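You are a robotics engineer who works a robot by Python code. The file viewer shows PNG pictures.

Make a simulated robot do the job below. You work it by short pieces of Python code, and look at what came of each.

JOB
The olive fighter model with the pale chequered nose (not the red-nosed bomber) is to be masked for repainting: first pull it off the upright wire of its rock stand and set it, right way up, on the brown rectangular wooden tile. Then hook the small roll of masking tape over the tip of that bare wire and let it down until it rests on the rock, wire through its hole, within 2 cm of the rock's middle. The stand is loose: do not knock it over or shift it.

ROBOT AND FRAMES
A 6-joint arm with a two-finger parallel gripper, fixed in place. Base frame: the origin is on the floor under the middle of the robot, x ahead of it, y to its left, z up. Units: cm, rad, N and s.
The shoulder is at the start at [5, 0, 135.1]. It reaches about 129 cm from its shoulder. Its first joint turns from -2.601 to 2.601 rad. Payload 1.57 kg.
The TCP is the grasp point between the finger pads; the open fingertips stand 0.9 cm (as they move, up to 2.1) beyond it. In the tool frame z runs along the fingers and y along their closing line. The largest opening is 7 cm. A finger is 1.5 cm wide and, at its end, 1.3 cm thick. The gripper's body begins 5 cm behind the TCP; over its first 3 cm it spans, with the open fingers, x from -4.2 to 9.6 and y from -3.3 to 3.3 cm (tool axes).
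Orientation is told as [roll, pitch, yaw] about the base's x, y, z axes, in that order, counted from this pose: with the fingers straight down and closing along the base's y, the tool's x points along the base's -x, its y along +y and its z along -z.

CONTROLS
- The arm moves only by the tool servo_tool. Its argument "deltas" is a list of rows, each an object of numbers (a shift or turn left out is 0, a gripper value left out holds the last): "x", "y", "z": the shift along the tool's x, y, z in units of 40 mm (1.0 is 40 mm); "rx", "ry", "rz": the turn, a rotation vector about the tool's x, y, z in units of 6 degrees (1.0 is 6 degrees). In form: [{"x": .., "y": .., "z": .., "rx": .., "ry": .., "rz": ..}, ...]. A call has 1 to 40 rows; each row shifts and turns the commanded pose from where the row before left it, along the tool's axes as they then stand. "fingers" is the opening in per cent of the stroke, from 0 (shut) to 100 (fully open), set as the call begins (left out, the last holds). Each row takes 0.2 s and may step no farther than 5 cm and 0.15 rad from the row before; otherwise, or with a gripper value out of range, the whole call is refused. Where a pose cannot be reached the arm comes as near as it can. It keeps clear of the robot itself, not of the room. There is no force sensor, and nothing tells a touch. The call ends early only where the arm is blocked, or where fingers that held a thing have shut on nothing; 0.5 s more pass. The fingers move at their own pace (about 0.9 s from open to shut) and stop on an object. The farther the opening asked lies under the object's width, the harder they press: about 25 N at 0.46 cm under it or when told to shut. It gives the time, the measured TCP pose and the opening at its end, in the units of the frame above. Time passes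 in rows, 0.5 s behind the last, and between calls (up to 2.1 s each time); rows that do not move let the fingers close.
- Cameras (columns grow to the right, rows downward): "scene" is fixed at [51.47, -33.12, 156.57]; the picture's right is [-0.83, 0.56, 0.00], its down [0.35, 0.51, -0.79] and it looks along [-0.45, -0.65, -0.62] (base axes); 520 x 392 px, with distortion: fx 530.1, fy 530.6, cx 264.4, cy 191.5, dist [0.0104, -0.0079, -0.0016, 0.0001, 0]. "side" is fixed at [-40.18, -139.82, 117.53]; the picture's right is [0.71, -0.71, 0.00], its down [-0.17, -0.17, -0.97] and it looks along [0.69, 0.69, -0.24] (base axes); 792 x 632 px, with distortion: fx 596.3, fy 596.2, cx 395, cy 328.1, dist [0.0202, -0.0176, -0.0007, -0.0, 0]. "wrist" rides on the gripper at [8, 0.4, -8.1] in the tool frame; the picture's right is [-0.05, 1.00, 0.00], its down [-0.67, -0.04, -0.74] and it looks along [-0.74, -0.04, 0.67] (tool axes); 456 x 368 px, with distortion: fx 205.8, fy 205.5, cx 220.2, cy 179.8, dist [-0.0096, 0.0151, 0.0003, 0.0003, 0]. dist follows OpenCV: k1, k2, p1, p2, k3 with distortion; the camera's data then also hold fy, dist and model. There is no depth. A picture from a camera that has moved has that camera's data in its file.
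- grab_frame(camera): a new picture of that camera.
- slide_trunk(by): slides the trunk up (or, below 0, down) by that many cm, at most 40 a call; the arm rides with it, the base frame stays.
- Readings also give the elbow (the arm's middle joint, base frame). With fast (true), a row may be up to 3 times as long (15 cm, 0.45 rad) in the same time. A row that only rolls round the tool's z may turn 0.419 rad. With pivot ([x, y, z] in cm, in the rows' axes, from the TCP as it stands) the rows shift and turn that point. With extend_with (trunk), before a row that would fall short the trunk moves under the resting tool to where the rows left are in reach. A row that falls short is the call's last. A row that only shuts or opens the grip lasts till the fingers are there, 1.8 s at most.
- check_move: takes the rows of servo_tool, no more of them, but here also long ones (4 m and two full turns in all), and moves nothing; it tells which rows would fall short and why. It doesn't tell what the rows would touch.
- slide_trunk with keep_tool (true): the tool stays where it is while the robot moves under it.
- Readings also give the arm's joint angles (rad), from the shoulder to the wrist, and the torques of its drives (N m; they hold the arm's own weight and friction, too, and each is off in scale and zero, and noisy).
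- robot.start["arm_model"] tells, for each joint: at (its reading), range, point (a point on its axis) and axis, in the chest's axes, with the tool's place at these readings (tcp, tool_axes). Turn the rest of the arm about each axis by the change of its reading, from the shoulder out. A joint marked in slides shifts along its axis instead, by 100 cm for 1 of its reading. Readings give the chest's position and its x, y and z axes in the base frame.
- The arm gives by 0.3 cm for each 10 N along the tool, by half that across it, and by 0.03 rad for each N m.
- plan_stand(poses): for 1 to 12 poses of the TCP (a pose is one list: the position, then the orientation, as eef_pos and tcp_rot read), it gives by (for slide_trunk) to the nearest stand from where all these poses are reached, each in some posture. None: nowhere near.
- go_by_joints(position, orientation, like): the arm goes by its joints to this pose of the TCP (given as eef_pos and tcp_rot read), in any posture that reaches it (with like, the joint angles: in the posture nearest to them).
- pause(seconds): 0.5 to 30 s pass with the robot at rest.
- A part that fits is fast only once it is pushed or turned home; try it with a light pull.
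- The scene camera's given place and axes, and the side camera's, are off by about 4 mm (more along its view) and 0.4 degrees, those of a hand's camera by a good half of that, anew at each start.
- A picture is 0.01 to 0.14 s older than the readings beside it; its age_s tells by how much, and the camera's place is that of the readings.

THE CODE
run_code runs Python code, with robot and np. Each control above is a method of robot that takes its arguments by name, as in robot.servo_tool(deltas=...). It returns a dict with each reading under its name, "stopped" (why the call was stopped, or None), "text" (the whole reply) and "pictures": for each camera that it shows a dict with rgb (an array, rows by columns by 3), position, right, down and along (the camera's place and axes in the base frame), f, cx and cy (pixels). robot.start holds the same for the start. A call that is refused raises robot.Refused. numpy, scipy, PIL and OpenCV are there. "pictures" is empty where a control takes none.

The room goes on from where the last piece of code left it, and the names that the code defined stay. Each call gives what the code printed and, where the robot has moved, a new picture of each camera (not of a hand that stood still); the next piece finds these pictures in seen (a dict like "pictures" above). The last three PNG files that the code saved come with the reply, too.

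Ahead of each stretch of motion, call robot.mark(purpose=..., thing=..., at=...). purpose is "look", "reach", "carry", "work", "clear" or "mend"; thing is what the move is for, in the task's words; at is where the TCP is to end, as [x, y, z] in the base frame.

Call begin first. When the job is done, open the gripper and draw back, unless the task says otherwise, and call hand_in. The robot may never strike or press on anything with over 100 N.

Request:
begin()

```text
The code runs in /workdir/runs/start0.
t: 0.0
eef_pos: [7.78, -72.3, 116.39]
tcp_rot: [0.001, -0.002, 0.001]
width: 6.96
joint angles: [1.532, 0.0, 0.122, 0.122, 0.0, -1.571, -1.532]
joint torques: [0.03, -0.04, -0.07, -0.03, -0.02, 0.0, -0.01]
elbow: [7.2, -62.37, 134.94]
trunk travel left (down, up): [-84.6, 12.4]
chest position: [-0.03, 0.12, 134.96]
chest axes: [[1.0, 0.0001, 0.0001], [-0.0001, 1.0, 0.0], [-0.0001, 0.0, 1.0]]
at 0 s; pictures: scene, wrist, side
```

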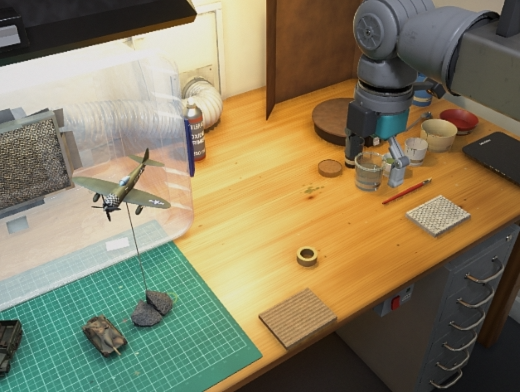

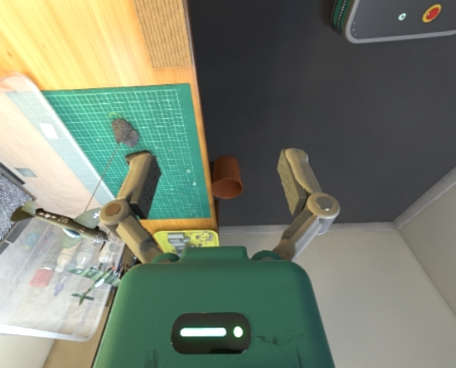

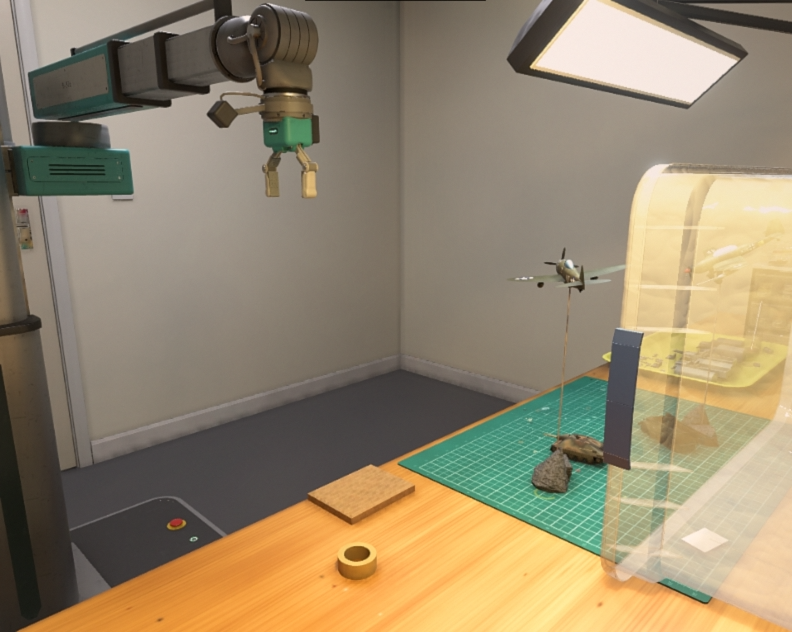

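```python
import numpy as np, cv2
from PIL import Image
S=robot.start
for k,v in S.items():
    if k!='pictures': print(k, v)
for c,p in S['pictures'].items():
    print(c,{k:(v if k!='rgb' else v.shape) for k,v in p.items()})
def crop(p,box,s,name):
    im=Image.fromarray(p['rgb'] if isinstance(p,dict) else p).crop(box)
    im=im.resize((im.width*s,im.height*s),Image.BICUBIC); im.save(name)
P=S['pictures']
crop(P['scene'],(50,130,220,350),5,'a.png')
crop(P['side'],(490,230,650,330),7,'b.png')
crop(P['wrist'],(0,60,228,330),4,'c.png')
```

```text
stopped None
text t: 0.0
eef_pos: [7.78, -72.3, 116.39]
tcp_rot: [0.001, -0.002, 0.001]
width: 6.96
joint angles: [1.532, 0.0, 0.122, 0.122, 0.0, -1.571, -1.532]
joint torques: [0.03, -0.04, -0.07, -0.03, -0.02, 0.0, -0.01]
elbow: [7.2, -62.37, 134.94]
trunk travel left (down, up): [-84.6, 12.4]
chest position: [-0.03, 0.12, 134.96]
chest axes: [[1.0, 0.0001, 0.0001], [-0.0001, 1.0, 0.0], [-0.0001, 0.0, 1.0]]
t 0.0
eef_pos [7.78, -72.3, 116.39]
tcp_rot [0.001, -0.002, 0.001]
width 6.96
joint angles [1.532, 0.0, 0.122, 0.122, 0.0, -1.571, -1.532]
joint torques [0.03, -0.04, -0.07, -0.03, -0.02, 0.0, -0.01]
elbow [7.2, -62.37, 134.94]
trunk travel left (down, up) [-84.6, 12.4]
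chest position [-0.03, 0.12, 134.96]
chest axes [[1.0, 0.0001, 0.0001], [-0.0001, 1.0, 0.0], [-0.0001, 0.0, 1.0]]
arm_model {'at': [1.53275, 0.0, 0.122, 0.122, 0.0, -1.5708, -1.53257], 'range': [[-2.56563, 2.56563], [0.0, 0.0], [0.0, 0.31416], [0.0, 0.31416], [-2.86234, 2.86234], [-2.00713, 2.00713], [-3.00197, 3.00197]], 'point': [[5.01, 0.01, -10.98], [5.01, 0.01, 0.02], [6.85, -48.15, 0.02], [7.39, -62.34, 0.02], [7.39, -62.34, 0.02], [7.77, -72.33, 0.02], [7.77, -72.33, -6.48]], 'axis': [[-0.0001, 0.0, -1.0], [0.0, 0.0, 0.0], [0.0381, -0.9993, 0.0001], [0.0381, -0.9993, 0.0001], [0.0381, -0.9993, 0.0001], [-0.9993, -0.0381, 0.0001], [-0.0001, 0.0, -1.0]], 'slides': [False, False, True, True, False, False, False], 'tcp': [7.77, -72.33, -18.59], 'tool_axes': [[-1.0, 0.0001, 0.0001], [0.0001, 1.0, 0.0], [-0.0001, 0.0, -1.0]]}
scene {'position': array([ 51.47, -33.12, 156.57]), 'right': array([-0.8252,  0.5649,  0.    ]), 'down': array([ 0.3476,  0.5078, -0.7882]), 'along': array([-0.4453, -0.6504, -0.6154]), 'f': 530.1, 'cx': 264.4, 'cy': 191.5, 'fy': 530.6, 'dist': array([ 0.0104, -0.0079, -0.0016,  0.0001,  0.    ]), 'model': 'radial', 'age_s': 0.015, 'rgb': (392, 520, 3)}
wrist {'position': array([ -0.27, -71.85, 124.48]), 'right': array([5.320e-02, 9.986e-01, 4.000e-04]), 'down': array([ 0.6671, -0.0358,  0.744 ]), 'along': array([ 0.7431, -0.0394, -0.6681]), 'f': 205.8, 'cx': 220.2, 'cy': 179.8, 'fy': 205.5, 'dist': array([-0.0096,  0.0151,  0.0003,  0.0003,  0.    ]), 'model': 'radial', 'age_s': 0.031, 'rgb': (368, 456, 3)}
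side {'position': array([ -40.18, -139.82,  117.53]), 'right': array([ 0.7054, -0.7088,  0.    ]), 'down': array([-0.1672, -0.1664, -0.9718]), 'along': array([ 0.6888,  0.6855, -0.2359]), 'f': 596.3, 'cx': 395.0, 'cy': 328.1, 'fy': 596.2, 'dist': array([ 0.0202, -0.0176, -0.0007, -0.    ,  0.    ]), 'model': 'radial', 'age_s': 0.036, 'rgb': (632, 792, 3)}
at 0 s; pictures: a.png, b.png, c.png
```

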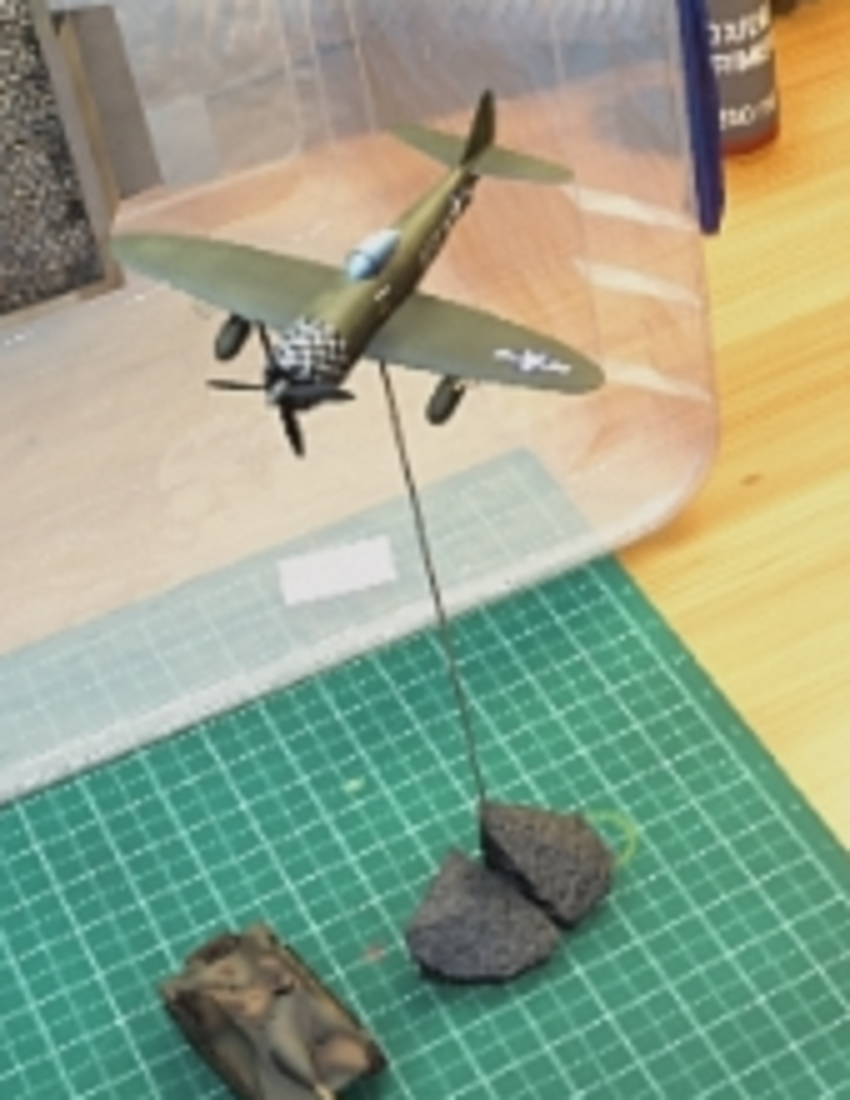

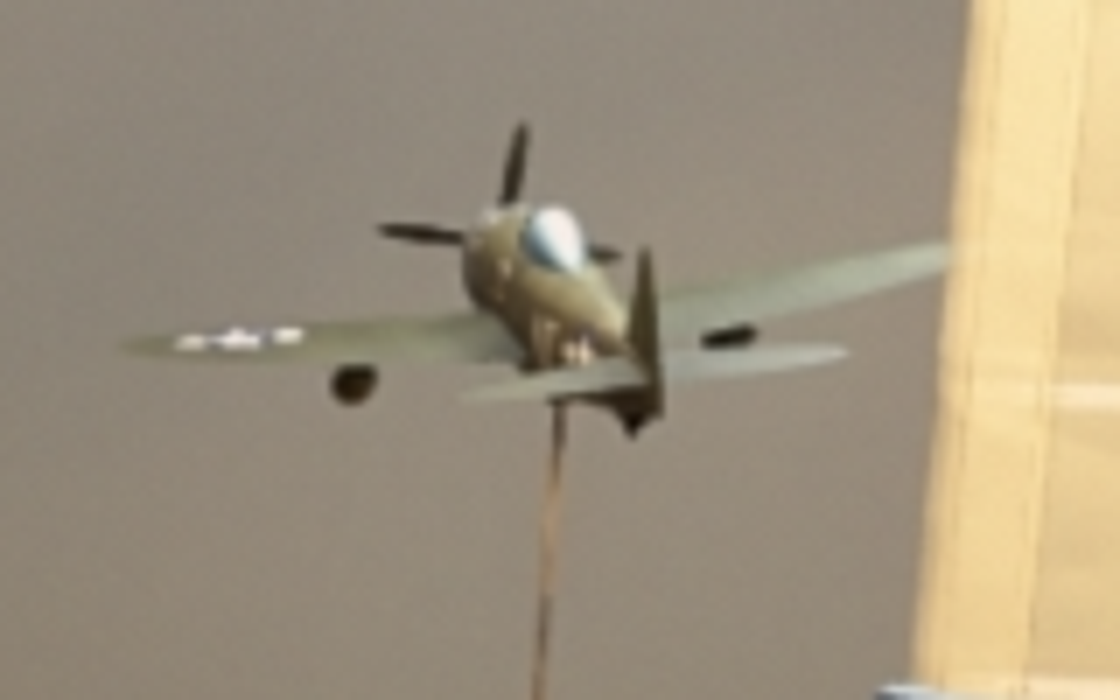

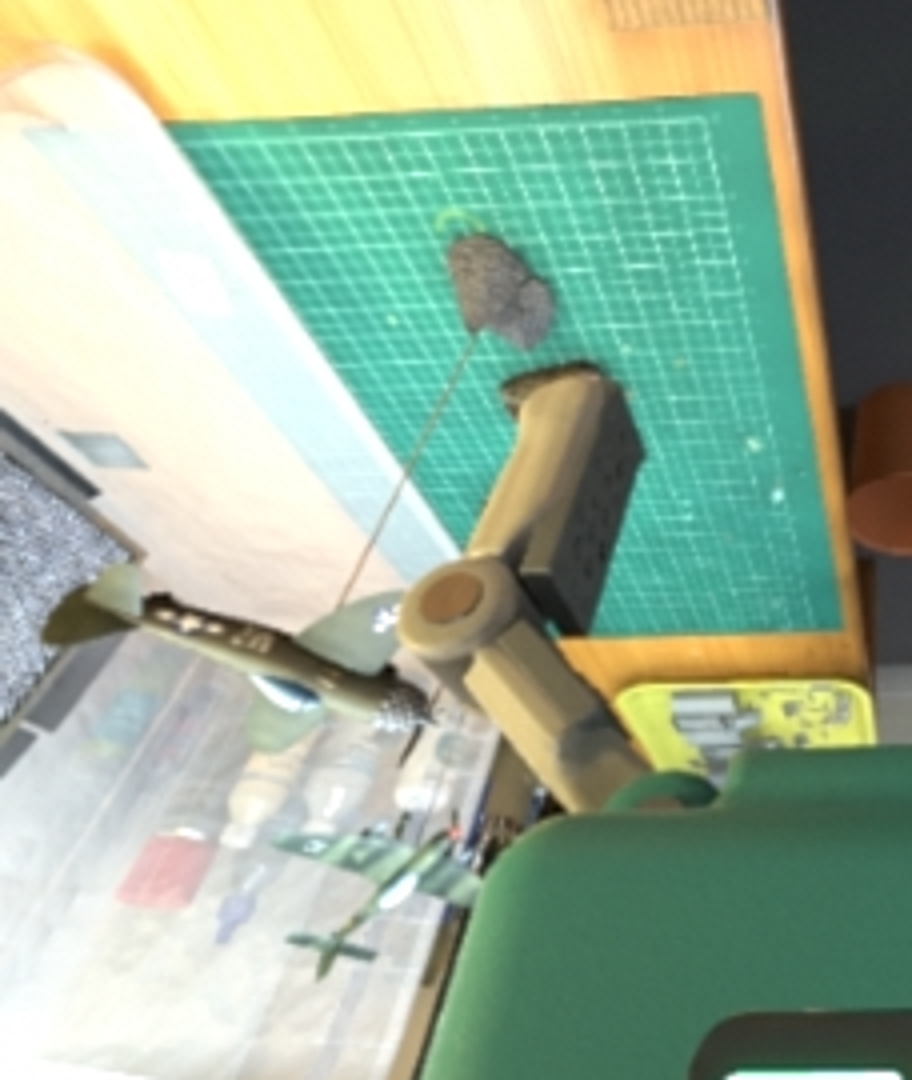

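```python
from PIL import ImageDraw
def avg(cam,n=8):
    fr=[robot.grab_frame(camera=cam)['pictures'][cam] for _ in range(n)]
    p=dict(fr[-1]); p['rgb']=np.mean([f['rgb'].astype(float) for f in fr],0).round().astype(np.uint8); return p
A0={c:avg(c) for c in ['scene','side','wrist']}
def gcrop(p,box,s,name,step=10,pts=None):
    im=Image.fromarray(p['rgb']).crop(box)
    im=im.resize((im.width*s,im.height*s),Image.BICUBIC)
    d=ImageDraw.Draw(im,'RGBA')
    for x in range((box[0]//step+1)*step,box[2],step):
        X=(x-box[0]+0.5)*s; d.line([(X,0),(X,8)],fill=(255,0,0,255)); d.text((X+2,8),str(x),fill=(255,0,0))
        for y in range((box[1]//step+1)*step,box[3],step):
            Y=(y-box[1]+0.5)*s; d.ellipse([X-1,Y-1,X+1,Y+1],fill=(255,0,0,200))
    for y in range((box[1]//step+1)*step,box[3],step):
        Y=(y-box[1]+0.5)*s; d.line([(0,Y),(8,Y)],fill=(255,0,0,255)); d.text((10,Y-5),str(y),fill=(255,0,0))
    if pts is not None:
        for q in pts:
            X=(q[0]-box[0]+0.5)*s;Y=(q[1]-box[1]+0.5)*s
            d.ellipse([X-2,Y-2,X+2,Y+2],fill=(0,0,255,255))
    im.save(name)
def Rm(p): return np.array([p['right'],p['down'],p['along']],float)
def Km(p): return np.array([[p['f'],0,p['cx']],[0,p['fy'],p['cy']],[0,0,1.]])
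def ray(p,uv):
    q=cv2.undistortPoints(np.array([[uv]],float),Km(p),np.array(p['dist'],float))[0,0]
    d=Rm(p).T@np.array([q[0],q[1],1]); return np.array(p['position'],float),d/np.linalg.norm(d)
def proj(p,X):
    X=np.atleast_2d(np.array(X,float)); c=(X-p['position'])@Rm(p).T
    return cv2.projectPoints(c,np.zeros(3),np.zeros(3),Km(p),np.array(p['dist'],float))[0][:,0]
def tri(obs):
    M=np.zeros((3,3));b=np.zeros(3);rs=[ray(p,uv) for p,uv in obs]
    for o,d in rs:
        Q=np.eye(3)-np.outer(d,d);M+=Q;b+=Q@o
    X=np.linalg.solve(M,b)
    return X,[round(float(np.linalg.norm(np.cross(X-o,d))),2) for o,d in rs]
def onz(p,uv,z):
    o,d=ray(p,uv); return o+d*(z-o[2])/d[2]
gcrop(A0['scene'],(240,235,350,370),8,'a.png')
gcrop(A0['side'],(295,445,435,590),7,'b.png')
gcrop(A0['wrist'],(100,0,228,160),7,'c.png')
```

```text
at 0 s; pictures: a.png, b.png, c.png
```

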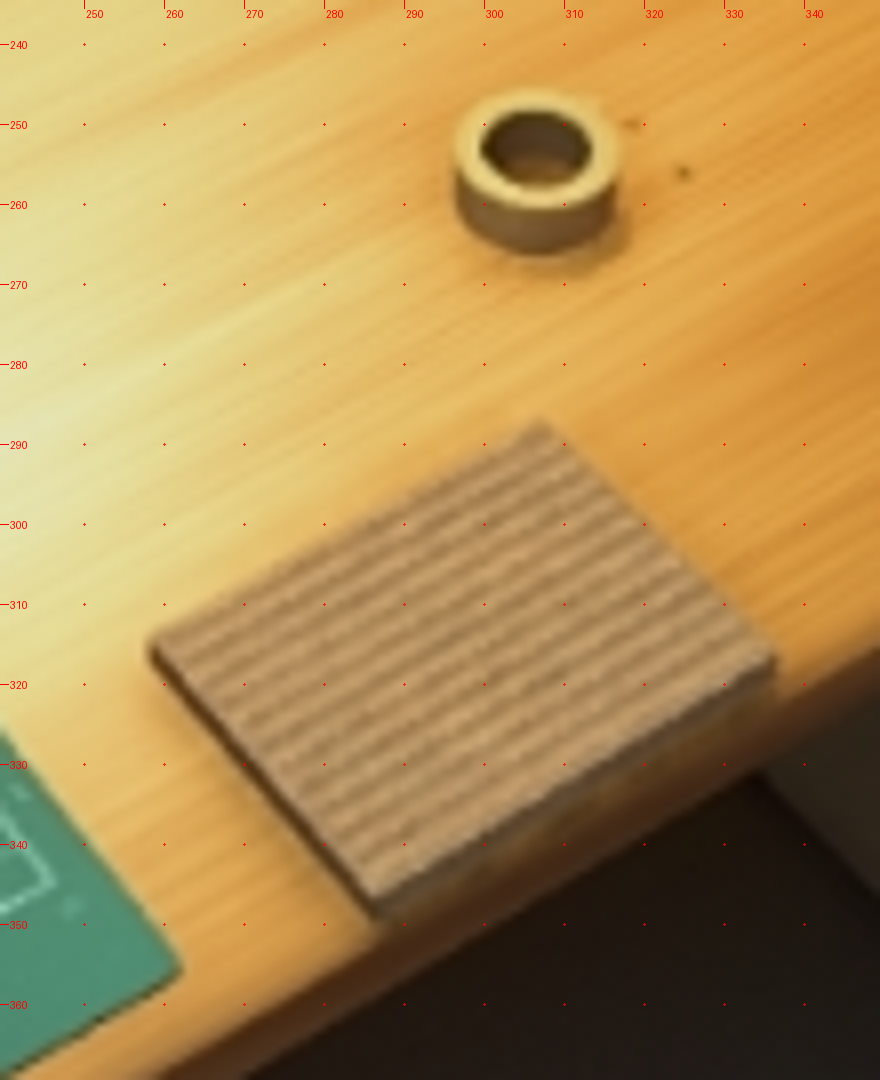

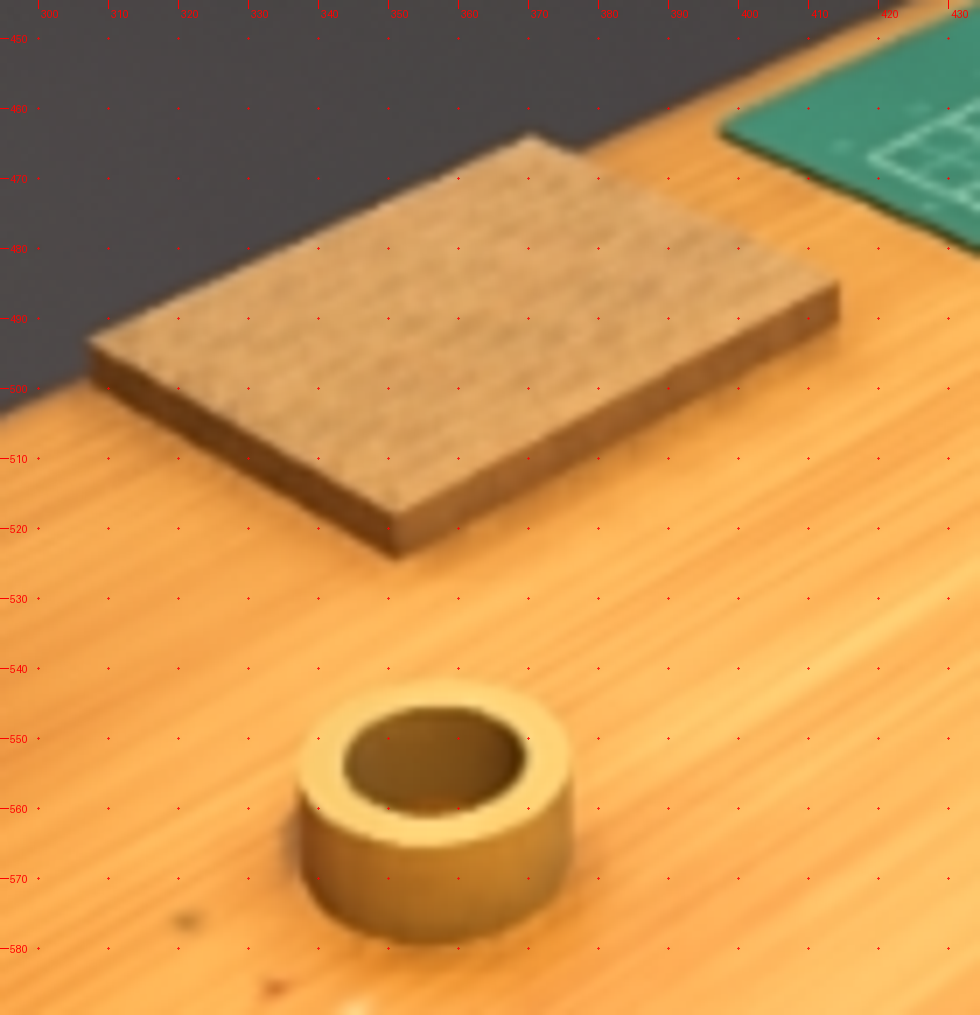

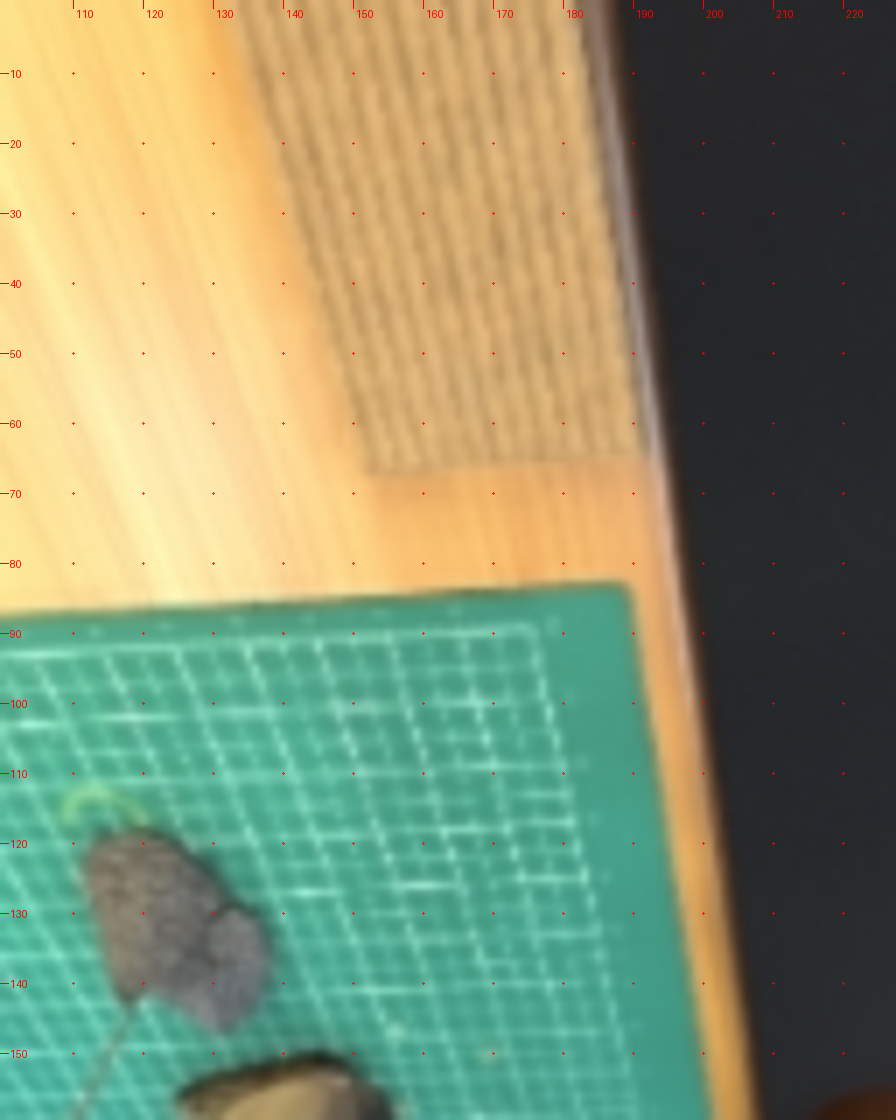

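```python
gcrop(A0['scene'],(65,140,180,230),10,'a.png')
gcrop(A0['side'],(500,240,635,305),9,'b.png')
gcrop(A0['wrist'],(0,185,125,260),9,'c.png')
```

```text
at 0 s; pictures: a.png, b.png, c.png
```

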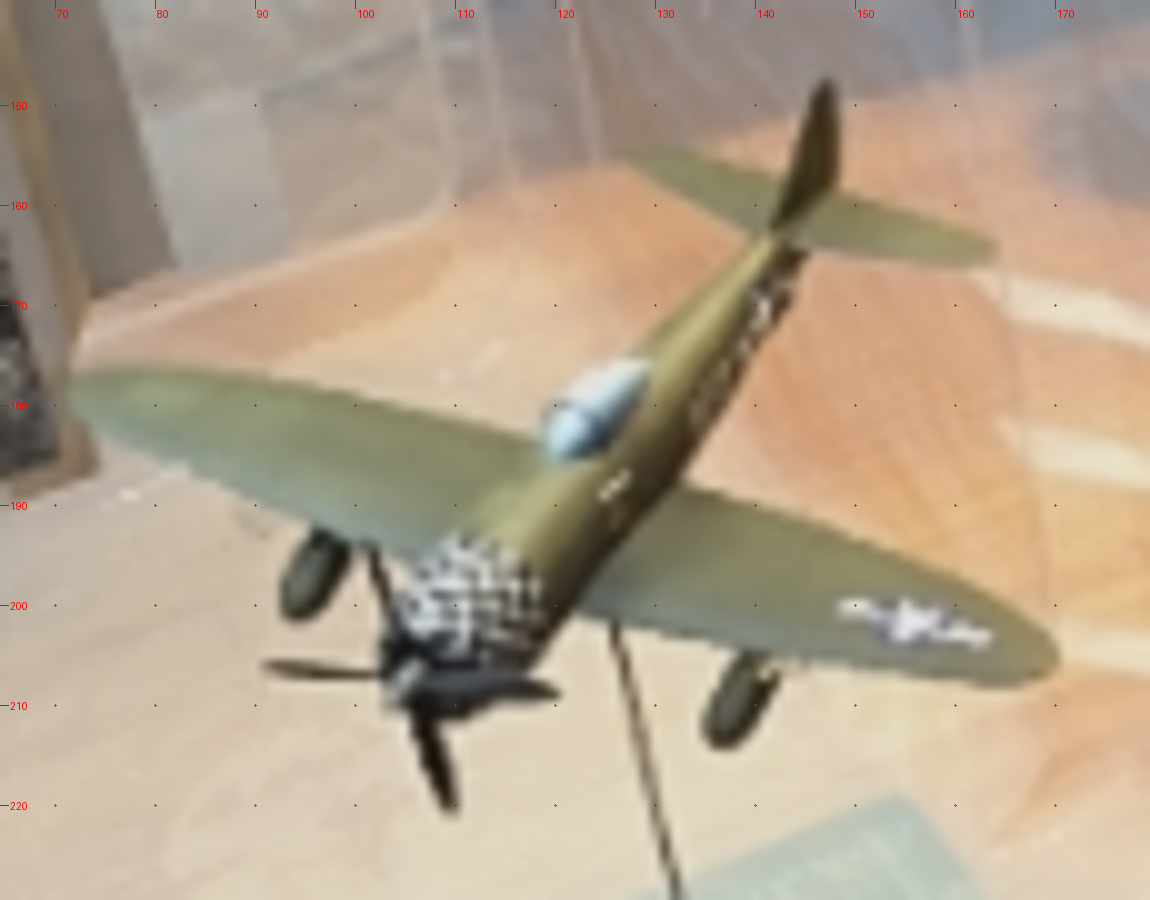

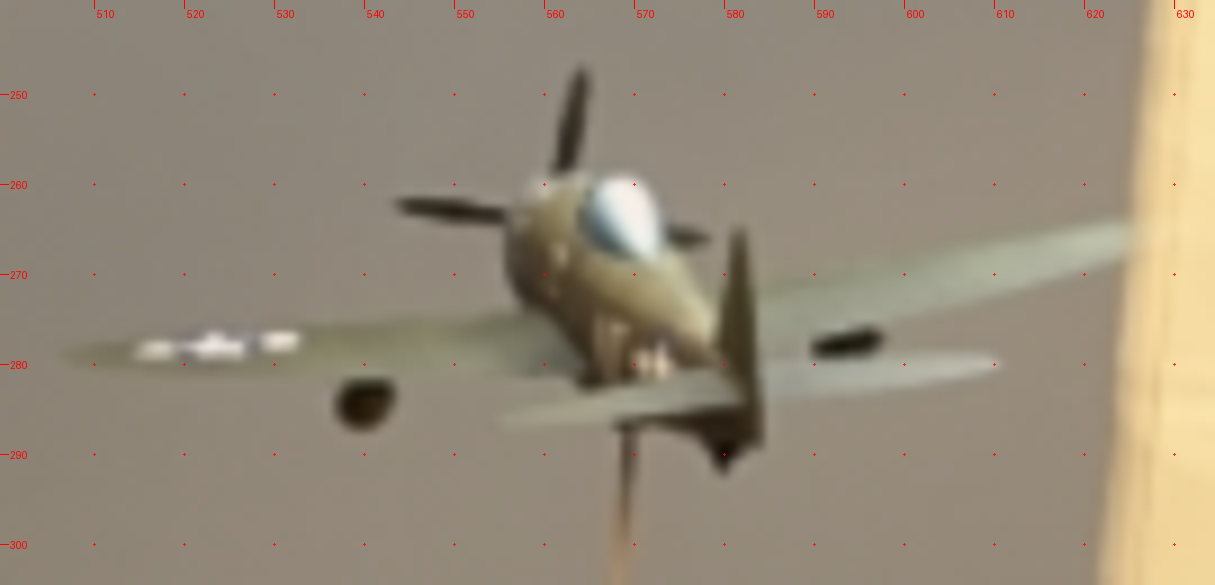

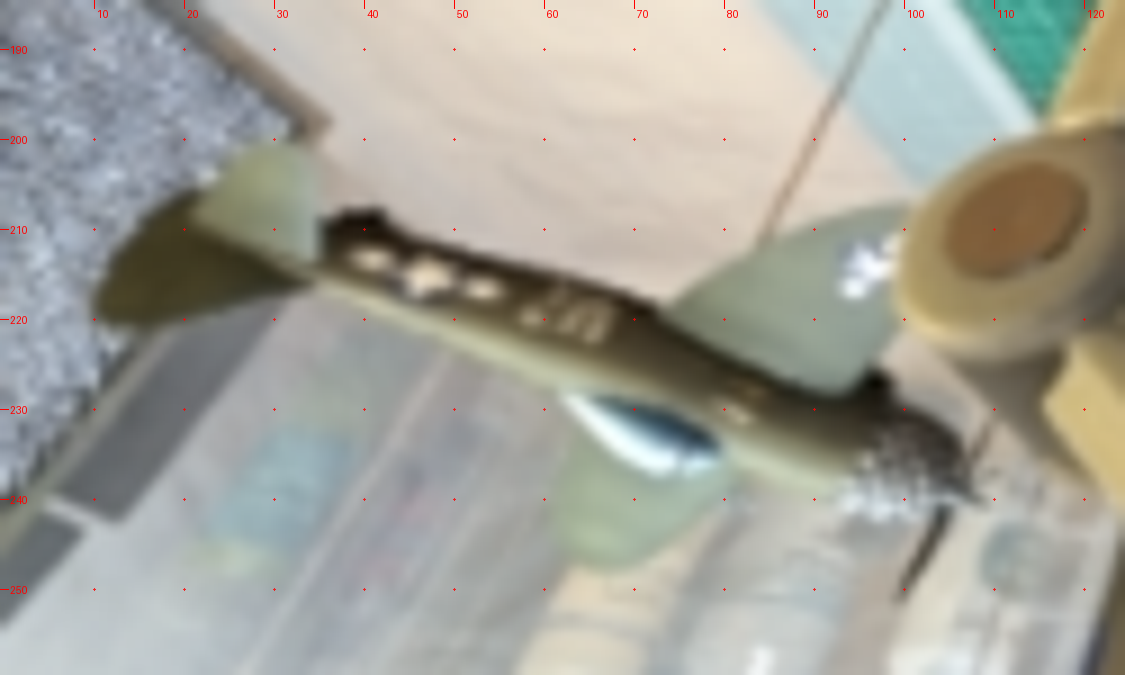

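```python
gcrop(A0['scene'],(115,255,190,335),12,'a.png')
gcrop(A0['side'],(515,410,600,505),11,'b.png')
gcrop(A0['wrist'],(75,105,160,220),9,'c.png')
```

```text
at 0 s; pictures: a.png, b.png, c.png
```

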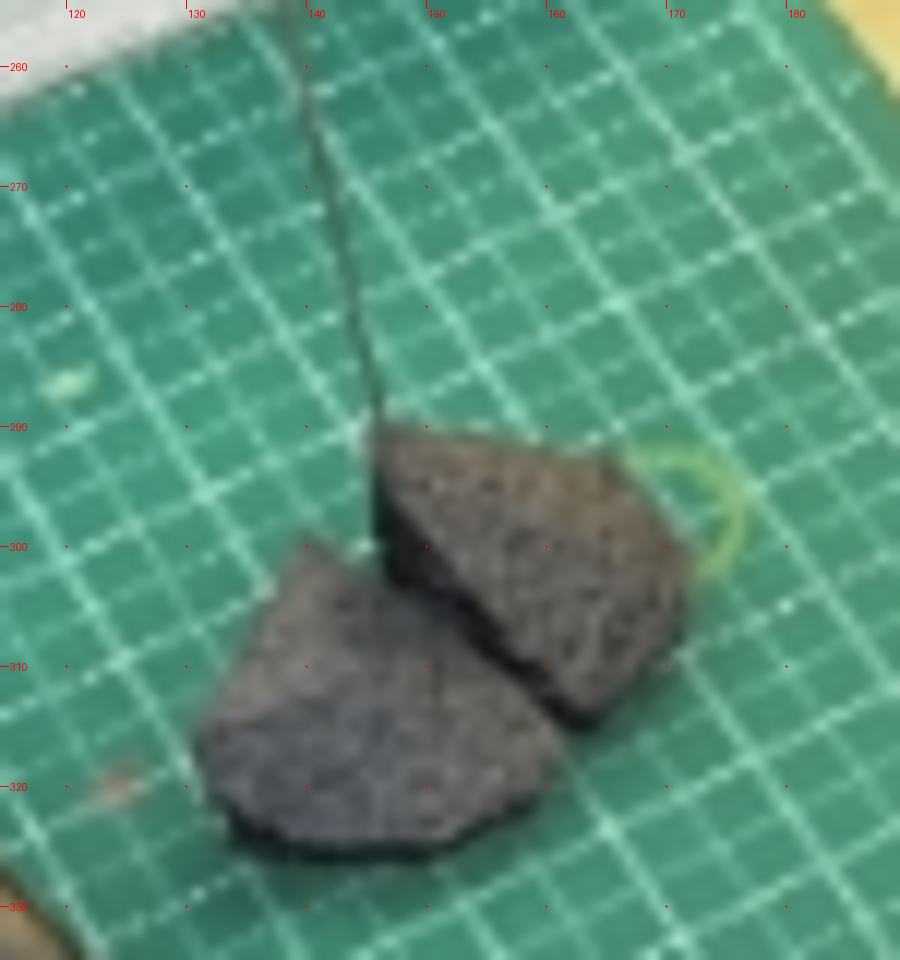

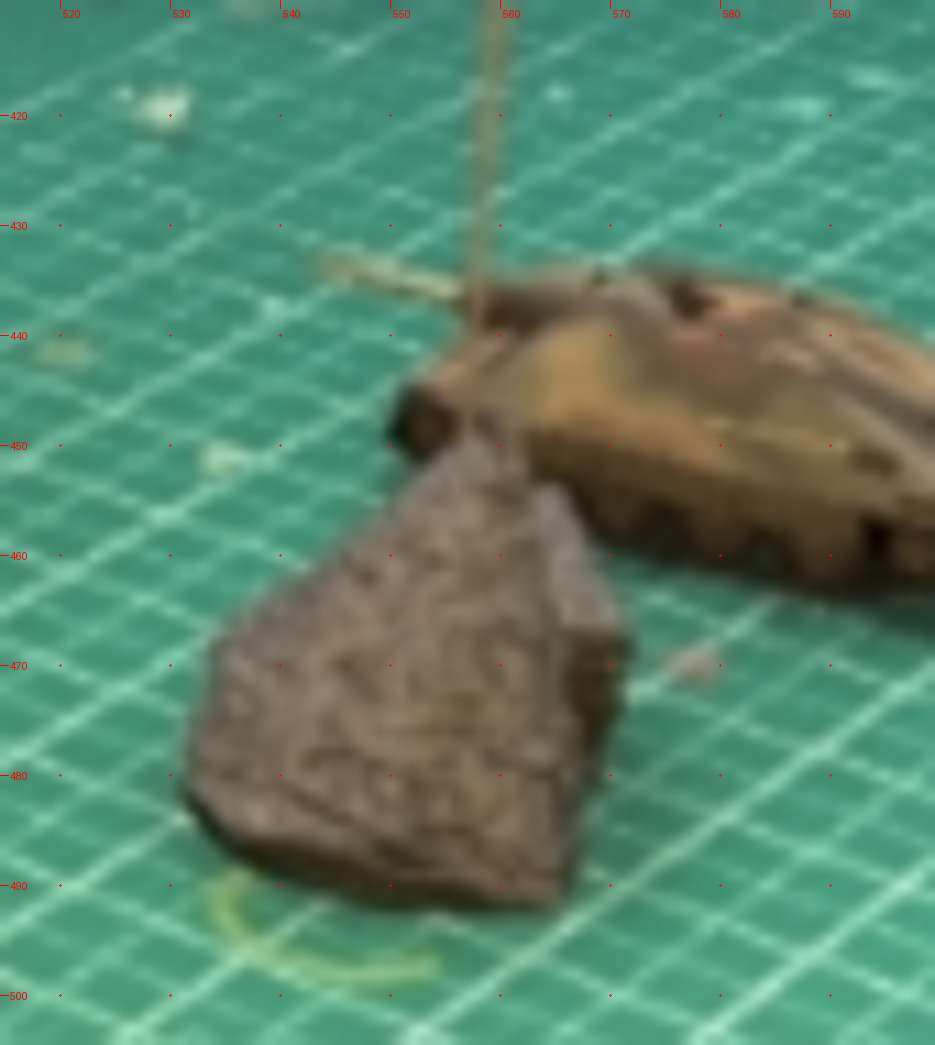

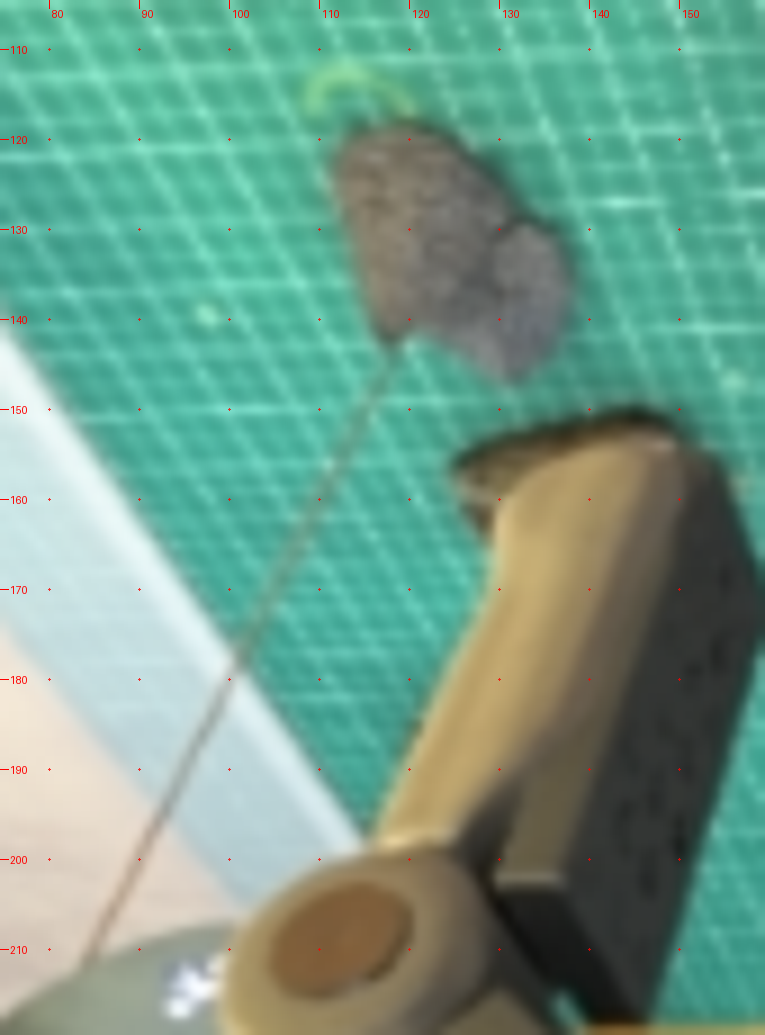

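```python
obs={
'tileA':dict(scene=(258.0,314.6),side=(414.2,484.8),wrist=(152,67.5)),
'tileB':dict(scene=(286.3,346.8),side=(370.3,463.5),wrist=(191.8,65)),
'tileC':dict(scene=(336.5,316.0),side=(307,493.2)),
'tileD':dict(scene=(307,286.8),side=(351,518)),
'tapetop':dict(scene=(306.6,252.9),side=(356.6,553.2)),
'matc':dict(scene=(262.3,355.7),side=(397.2,462.7),wrist=(189.3,82.8)),
'gridc':dict(scene=(246.2,345.2),side=(418.8,467),wrist=(175.7,89)),
'spot1':dict(scene=(324.9,256.1),side=(321,576)),
'spot2':dict(scene=(318.4,250.1),side=(333.7,585.7)),
'pink':dict(scene=(124.2,320.1),side=(577.4,470.1)),
'wspot':dict(scene=(120,286.5),wrist=(97.6,139.5)),
'wspot2':dict(side=(534.7,451.1),wrist=(156,146.8)),
'rocktop':dict(scene=(146.2,289.5),side=(557.5,448.5),wrist=(118.2,142.8)),
'fintop':dict(scene=(147.2,147.4),side=(581.7,264.7),wrist=(11,220)),
'lwing':dict(scene=(170.4,205.3),side=(506.3,279)),
'rwing':dict(scene=(71.5,178.7),wrist=(66.5,247.8)),
'lstab':dict(scene=(164.2,164.3),side=(555,286.3),wrist=(29.5,200.3)),
'rstab':dict(scene=(127.7,155.3),side=(610.8,279.7)),
'star':dict(scene=(155.7,201.7),side=(523.5,278),wrist=(96.2,213.7)),
'fstar':dict(scene=(140.8,170.5),side=(572,279.8),wrist=(46.8,215.2)),
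'canopy':dict(scene=(123.8,180.5),side=(568.6,263.5),wrist=(71.5,232.7)),
'propL':dict(scene=(120.5,208.8),side=(543.2,262.3)),
'propR':dict(scene=(90.7,206),side=(578.5,266.1)),
'propT':dict(side=(564.3,246.8),wrist=(99.3,251.5)),
'spinner':dict(scene=(104,208.5),wrist=(108.5,240.3)),
'lwheel':dict(scene=(138.2,209.6),side=(540,283.3)),
}
for k,o in obs.items():
    X,r=tri([(A0[c],uv) for c,uv in o.items()]); print(k,X.round(2),r)
gcrop(A0['side'],(195,70,345,210),7,'a.png',pts=proj(A0['side'],[[7.78,-72.3,116.39],[7.78,-72.3-3.5,115.5],[7.78,-72.3+3.5,115.5],A0['wrist']['position']]))
gcrop(A0['wrist'],(90,130,360,280),4,'b.png',pts=proj(A0['wrist'],[[7.78,-72.3,116.39]]+[[7.78+a,-72.3+b,115.5] for a in(-.75,.75) for b in (-3.5,3.5)]))
```

```text
tileA [ 15.88 -87.6   76.17] [0.21, 0.17, 0.03]
tileB [ 15.77 -78.71  76.34] [0.24, 0.12, 0.14]
tileC [  3.81 -78.81  76.22] [0.14, 0.14]
tileD [  3.93 -87.78  76.21] [0.19, 0.19]
tapetop [ -1.33 -94.77  77.06] [0.22, 0.22]
matc [ 19.99 -80.11  75.42] [0.22, 0.24, 0.09]
gridc [ 21.19 -83.56  75.51] [0.24, 0.22, 0.08]
spot1 [ -5.16 -93.12  75.29] [0.21, 0.21]
spot2 [ -5.19 -95.37  75.26] [0.21, 0.21]
pink [  37.21 -101.21   75.6 ] [0.15, 0.15]
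wspot [  34.52 -109.52   75.59] [0.04, 0.04]
wspot2 [ 38.18 -93.32  75.71] [0.11, 0.11]
rocktop [  31.98 -100.72   80.9 ] [0.2, 0.15, 0.2]
fintop [  25.73 -105.44  107.95] [0.08, 0.17, 0.13]
lwing [ 27.87 -93.41 104.72] [0.14, 0.14]
rwing [  38.66 -105.48  106.74] [0.07, 0.07]
lstab [  24.18 -103.    105.33] [0.11, 0.11, 0.05]
rstab [  28.47 -107.92  106.13] [0.15, 0.15]
star [ 29.38 -95.23 104.86] [0.06, 0.12, 0.06]
fstar [  28.26 -103.02  105.62] [0.05, 0.11, 0.12]
canopy [  32.11 -100.3   106.99] [0.06, 0.17, 0.12]
propL [ 35.08 -94.71 106.48] [0.08, 0.08]
propR [ 38.34 -98.48 105.97] [0.08, 0.08]
propT [ 36.77 -96.93 108.63] [0.15, 0.15]
spinner [ 36.99 -96.18 106.21] [0.12, 0.12]
lwheel [ 32.09 -96.16 103.95] [0.12, 0.12]
at 0 s; pictures: a.png, b.png
```

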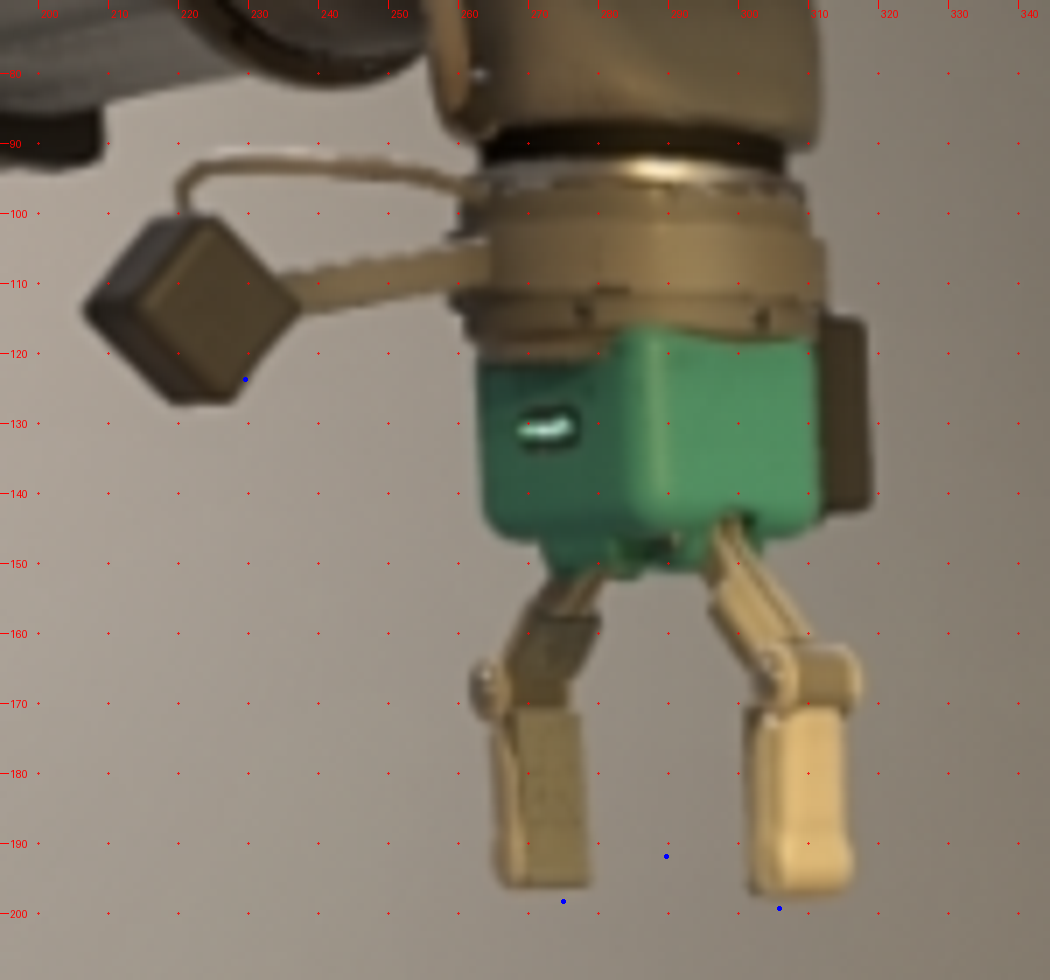

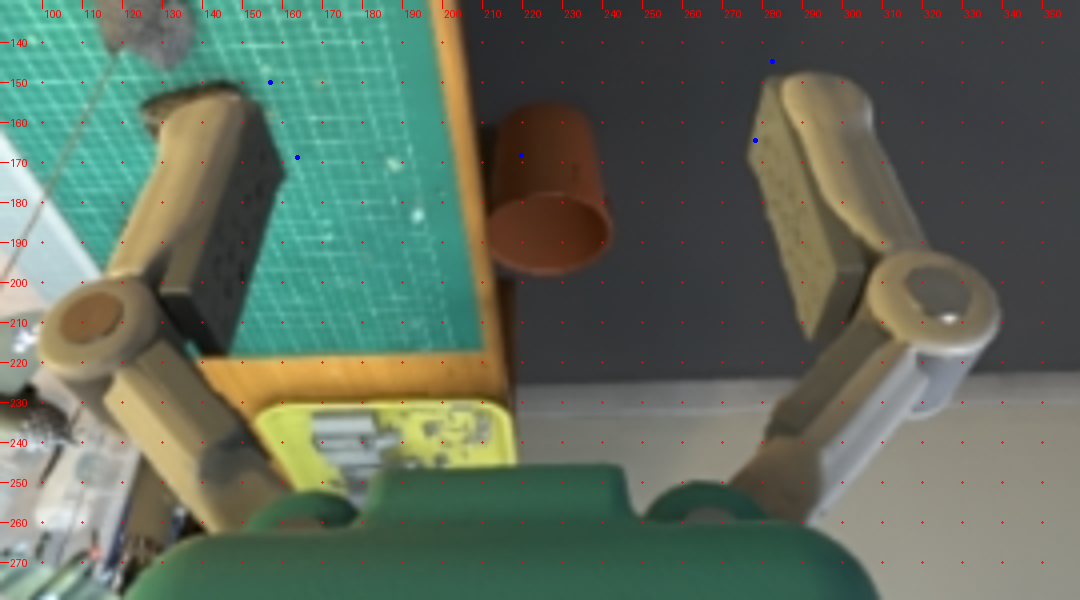

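```python
from scipy.spatial.transform import Rotation as Rot
from scipy.optimize import least_squares
from scipy.ndimage import map_coordinates
for rows in ([{'z':1}],[{'z':2.5}],[{'z':9}],[{'z':1}]*9,[{'z':-2}]):
    print(robot.check_move(deltas=rows)['text']);print()
gcrop(A0['scene'],(0,0,260,320),4,'a.png',step=20)
gcrop(A0['side'],(480,0,792,330),3,'b.png',step=20)
gcrop(A0['side'],(480,310,792,632),3,'c.png',step=20)
```

```text
would fall short: row 1 (row 1: the arm can't take that pose from this posture; short by 4.0 cm and 0.0 rad; no clear posture reaches the last pose from here; with extend_with the robot looks for a place from which the rows are in reach)

would fall short: row 1 (row 1: the arm can't take that pose from this posture; short by 10.0 cm and 0.0 rad; the last pose is in reach with the trunk moved by -10.0 cm; with extend_with the robot looks for a place from which the rows are in reach)

would fall short: row 1 (row 1: the arm can't take that pose from this posture; short by 36.0 cm and 0.0 rad; no clear posture reaches the last pose from here; with extend_with the robot looks for a place from which the rows are in reach)

would fall short: row 1, 2, 3, 4, 5, 6, 7, 8, 9 (row 1: the arm can't take that pose from this posture; short by 4.0 cm and 0.0 rad; no clear posture reaches the last pose from here; with extend_with the robot looks for a place from which the rows are in reach)

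would fall short: row 1 (row 1: the arm can't take that pose from this posture; short by 8.0 cm and 0.0 rad; no clear posture reaches the last pose from here; with extend_with the robot looks for a place from which the rows are in reach)
at 0 s; pictures: scene, wrist, side, a.png, b.png, c.png
```

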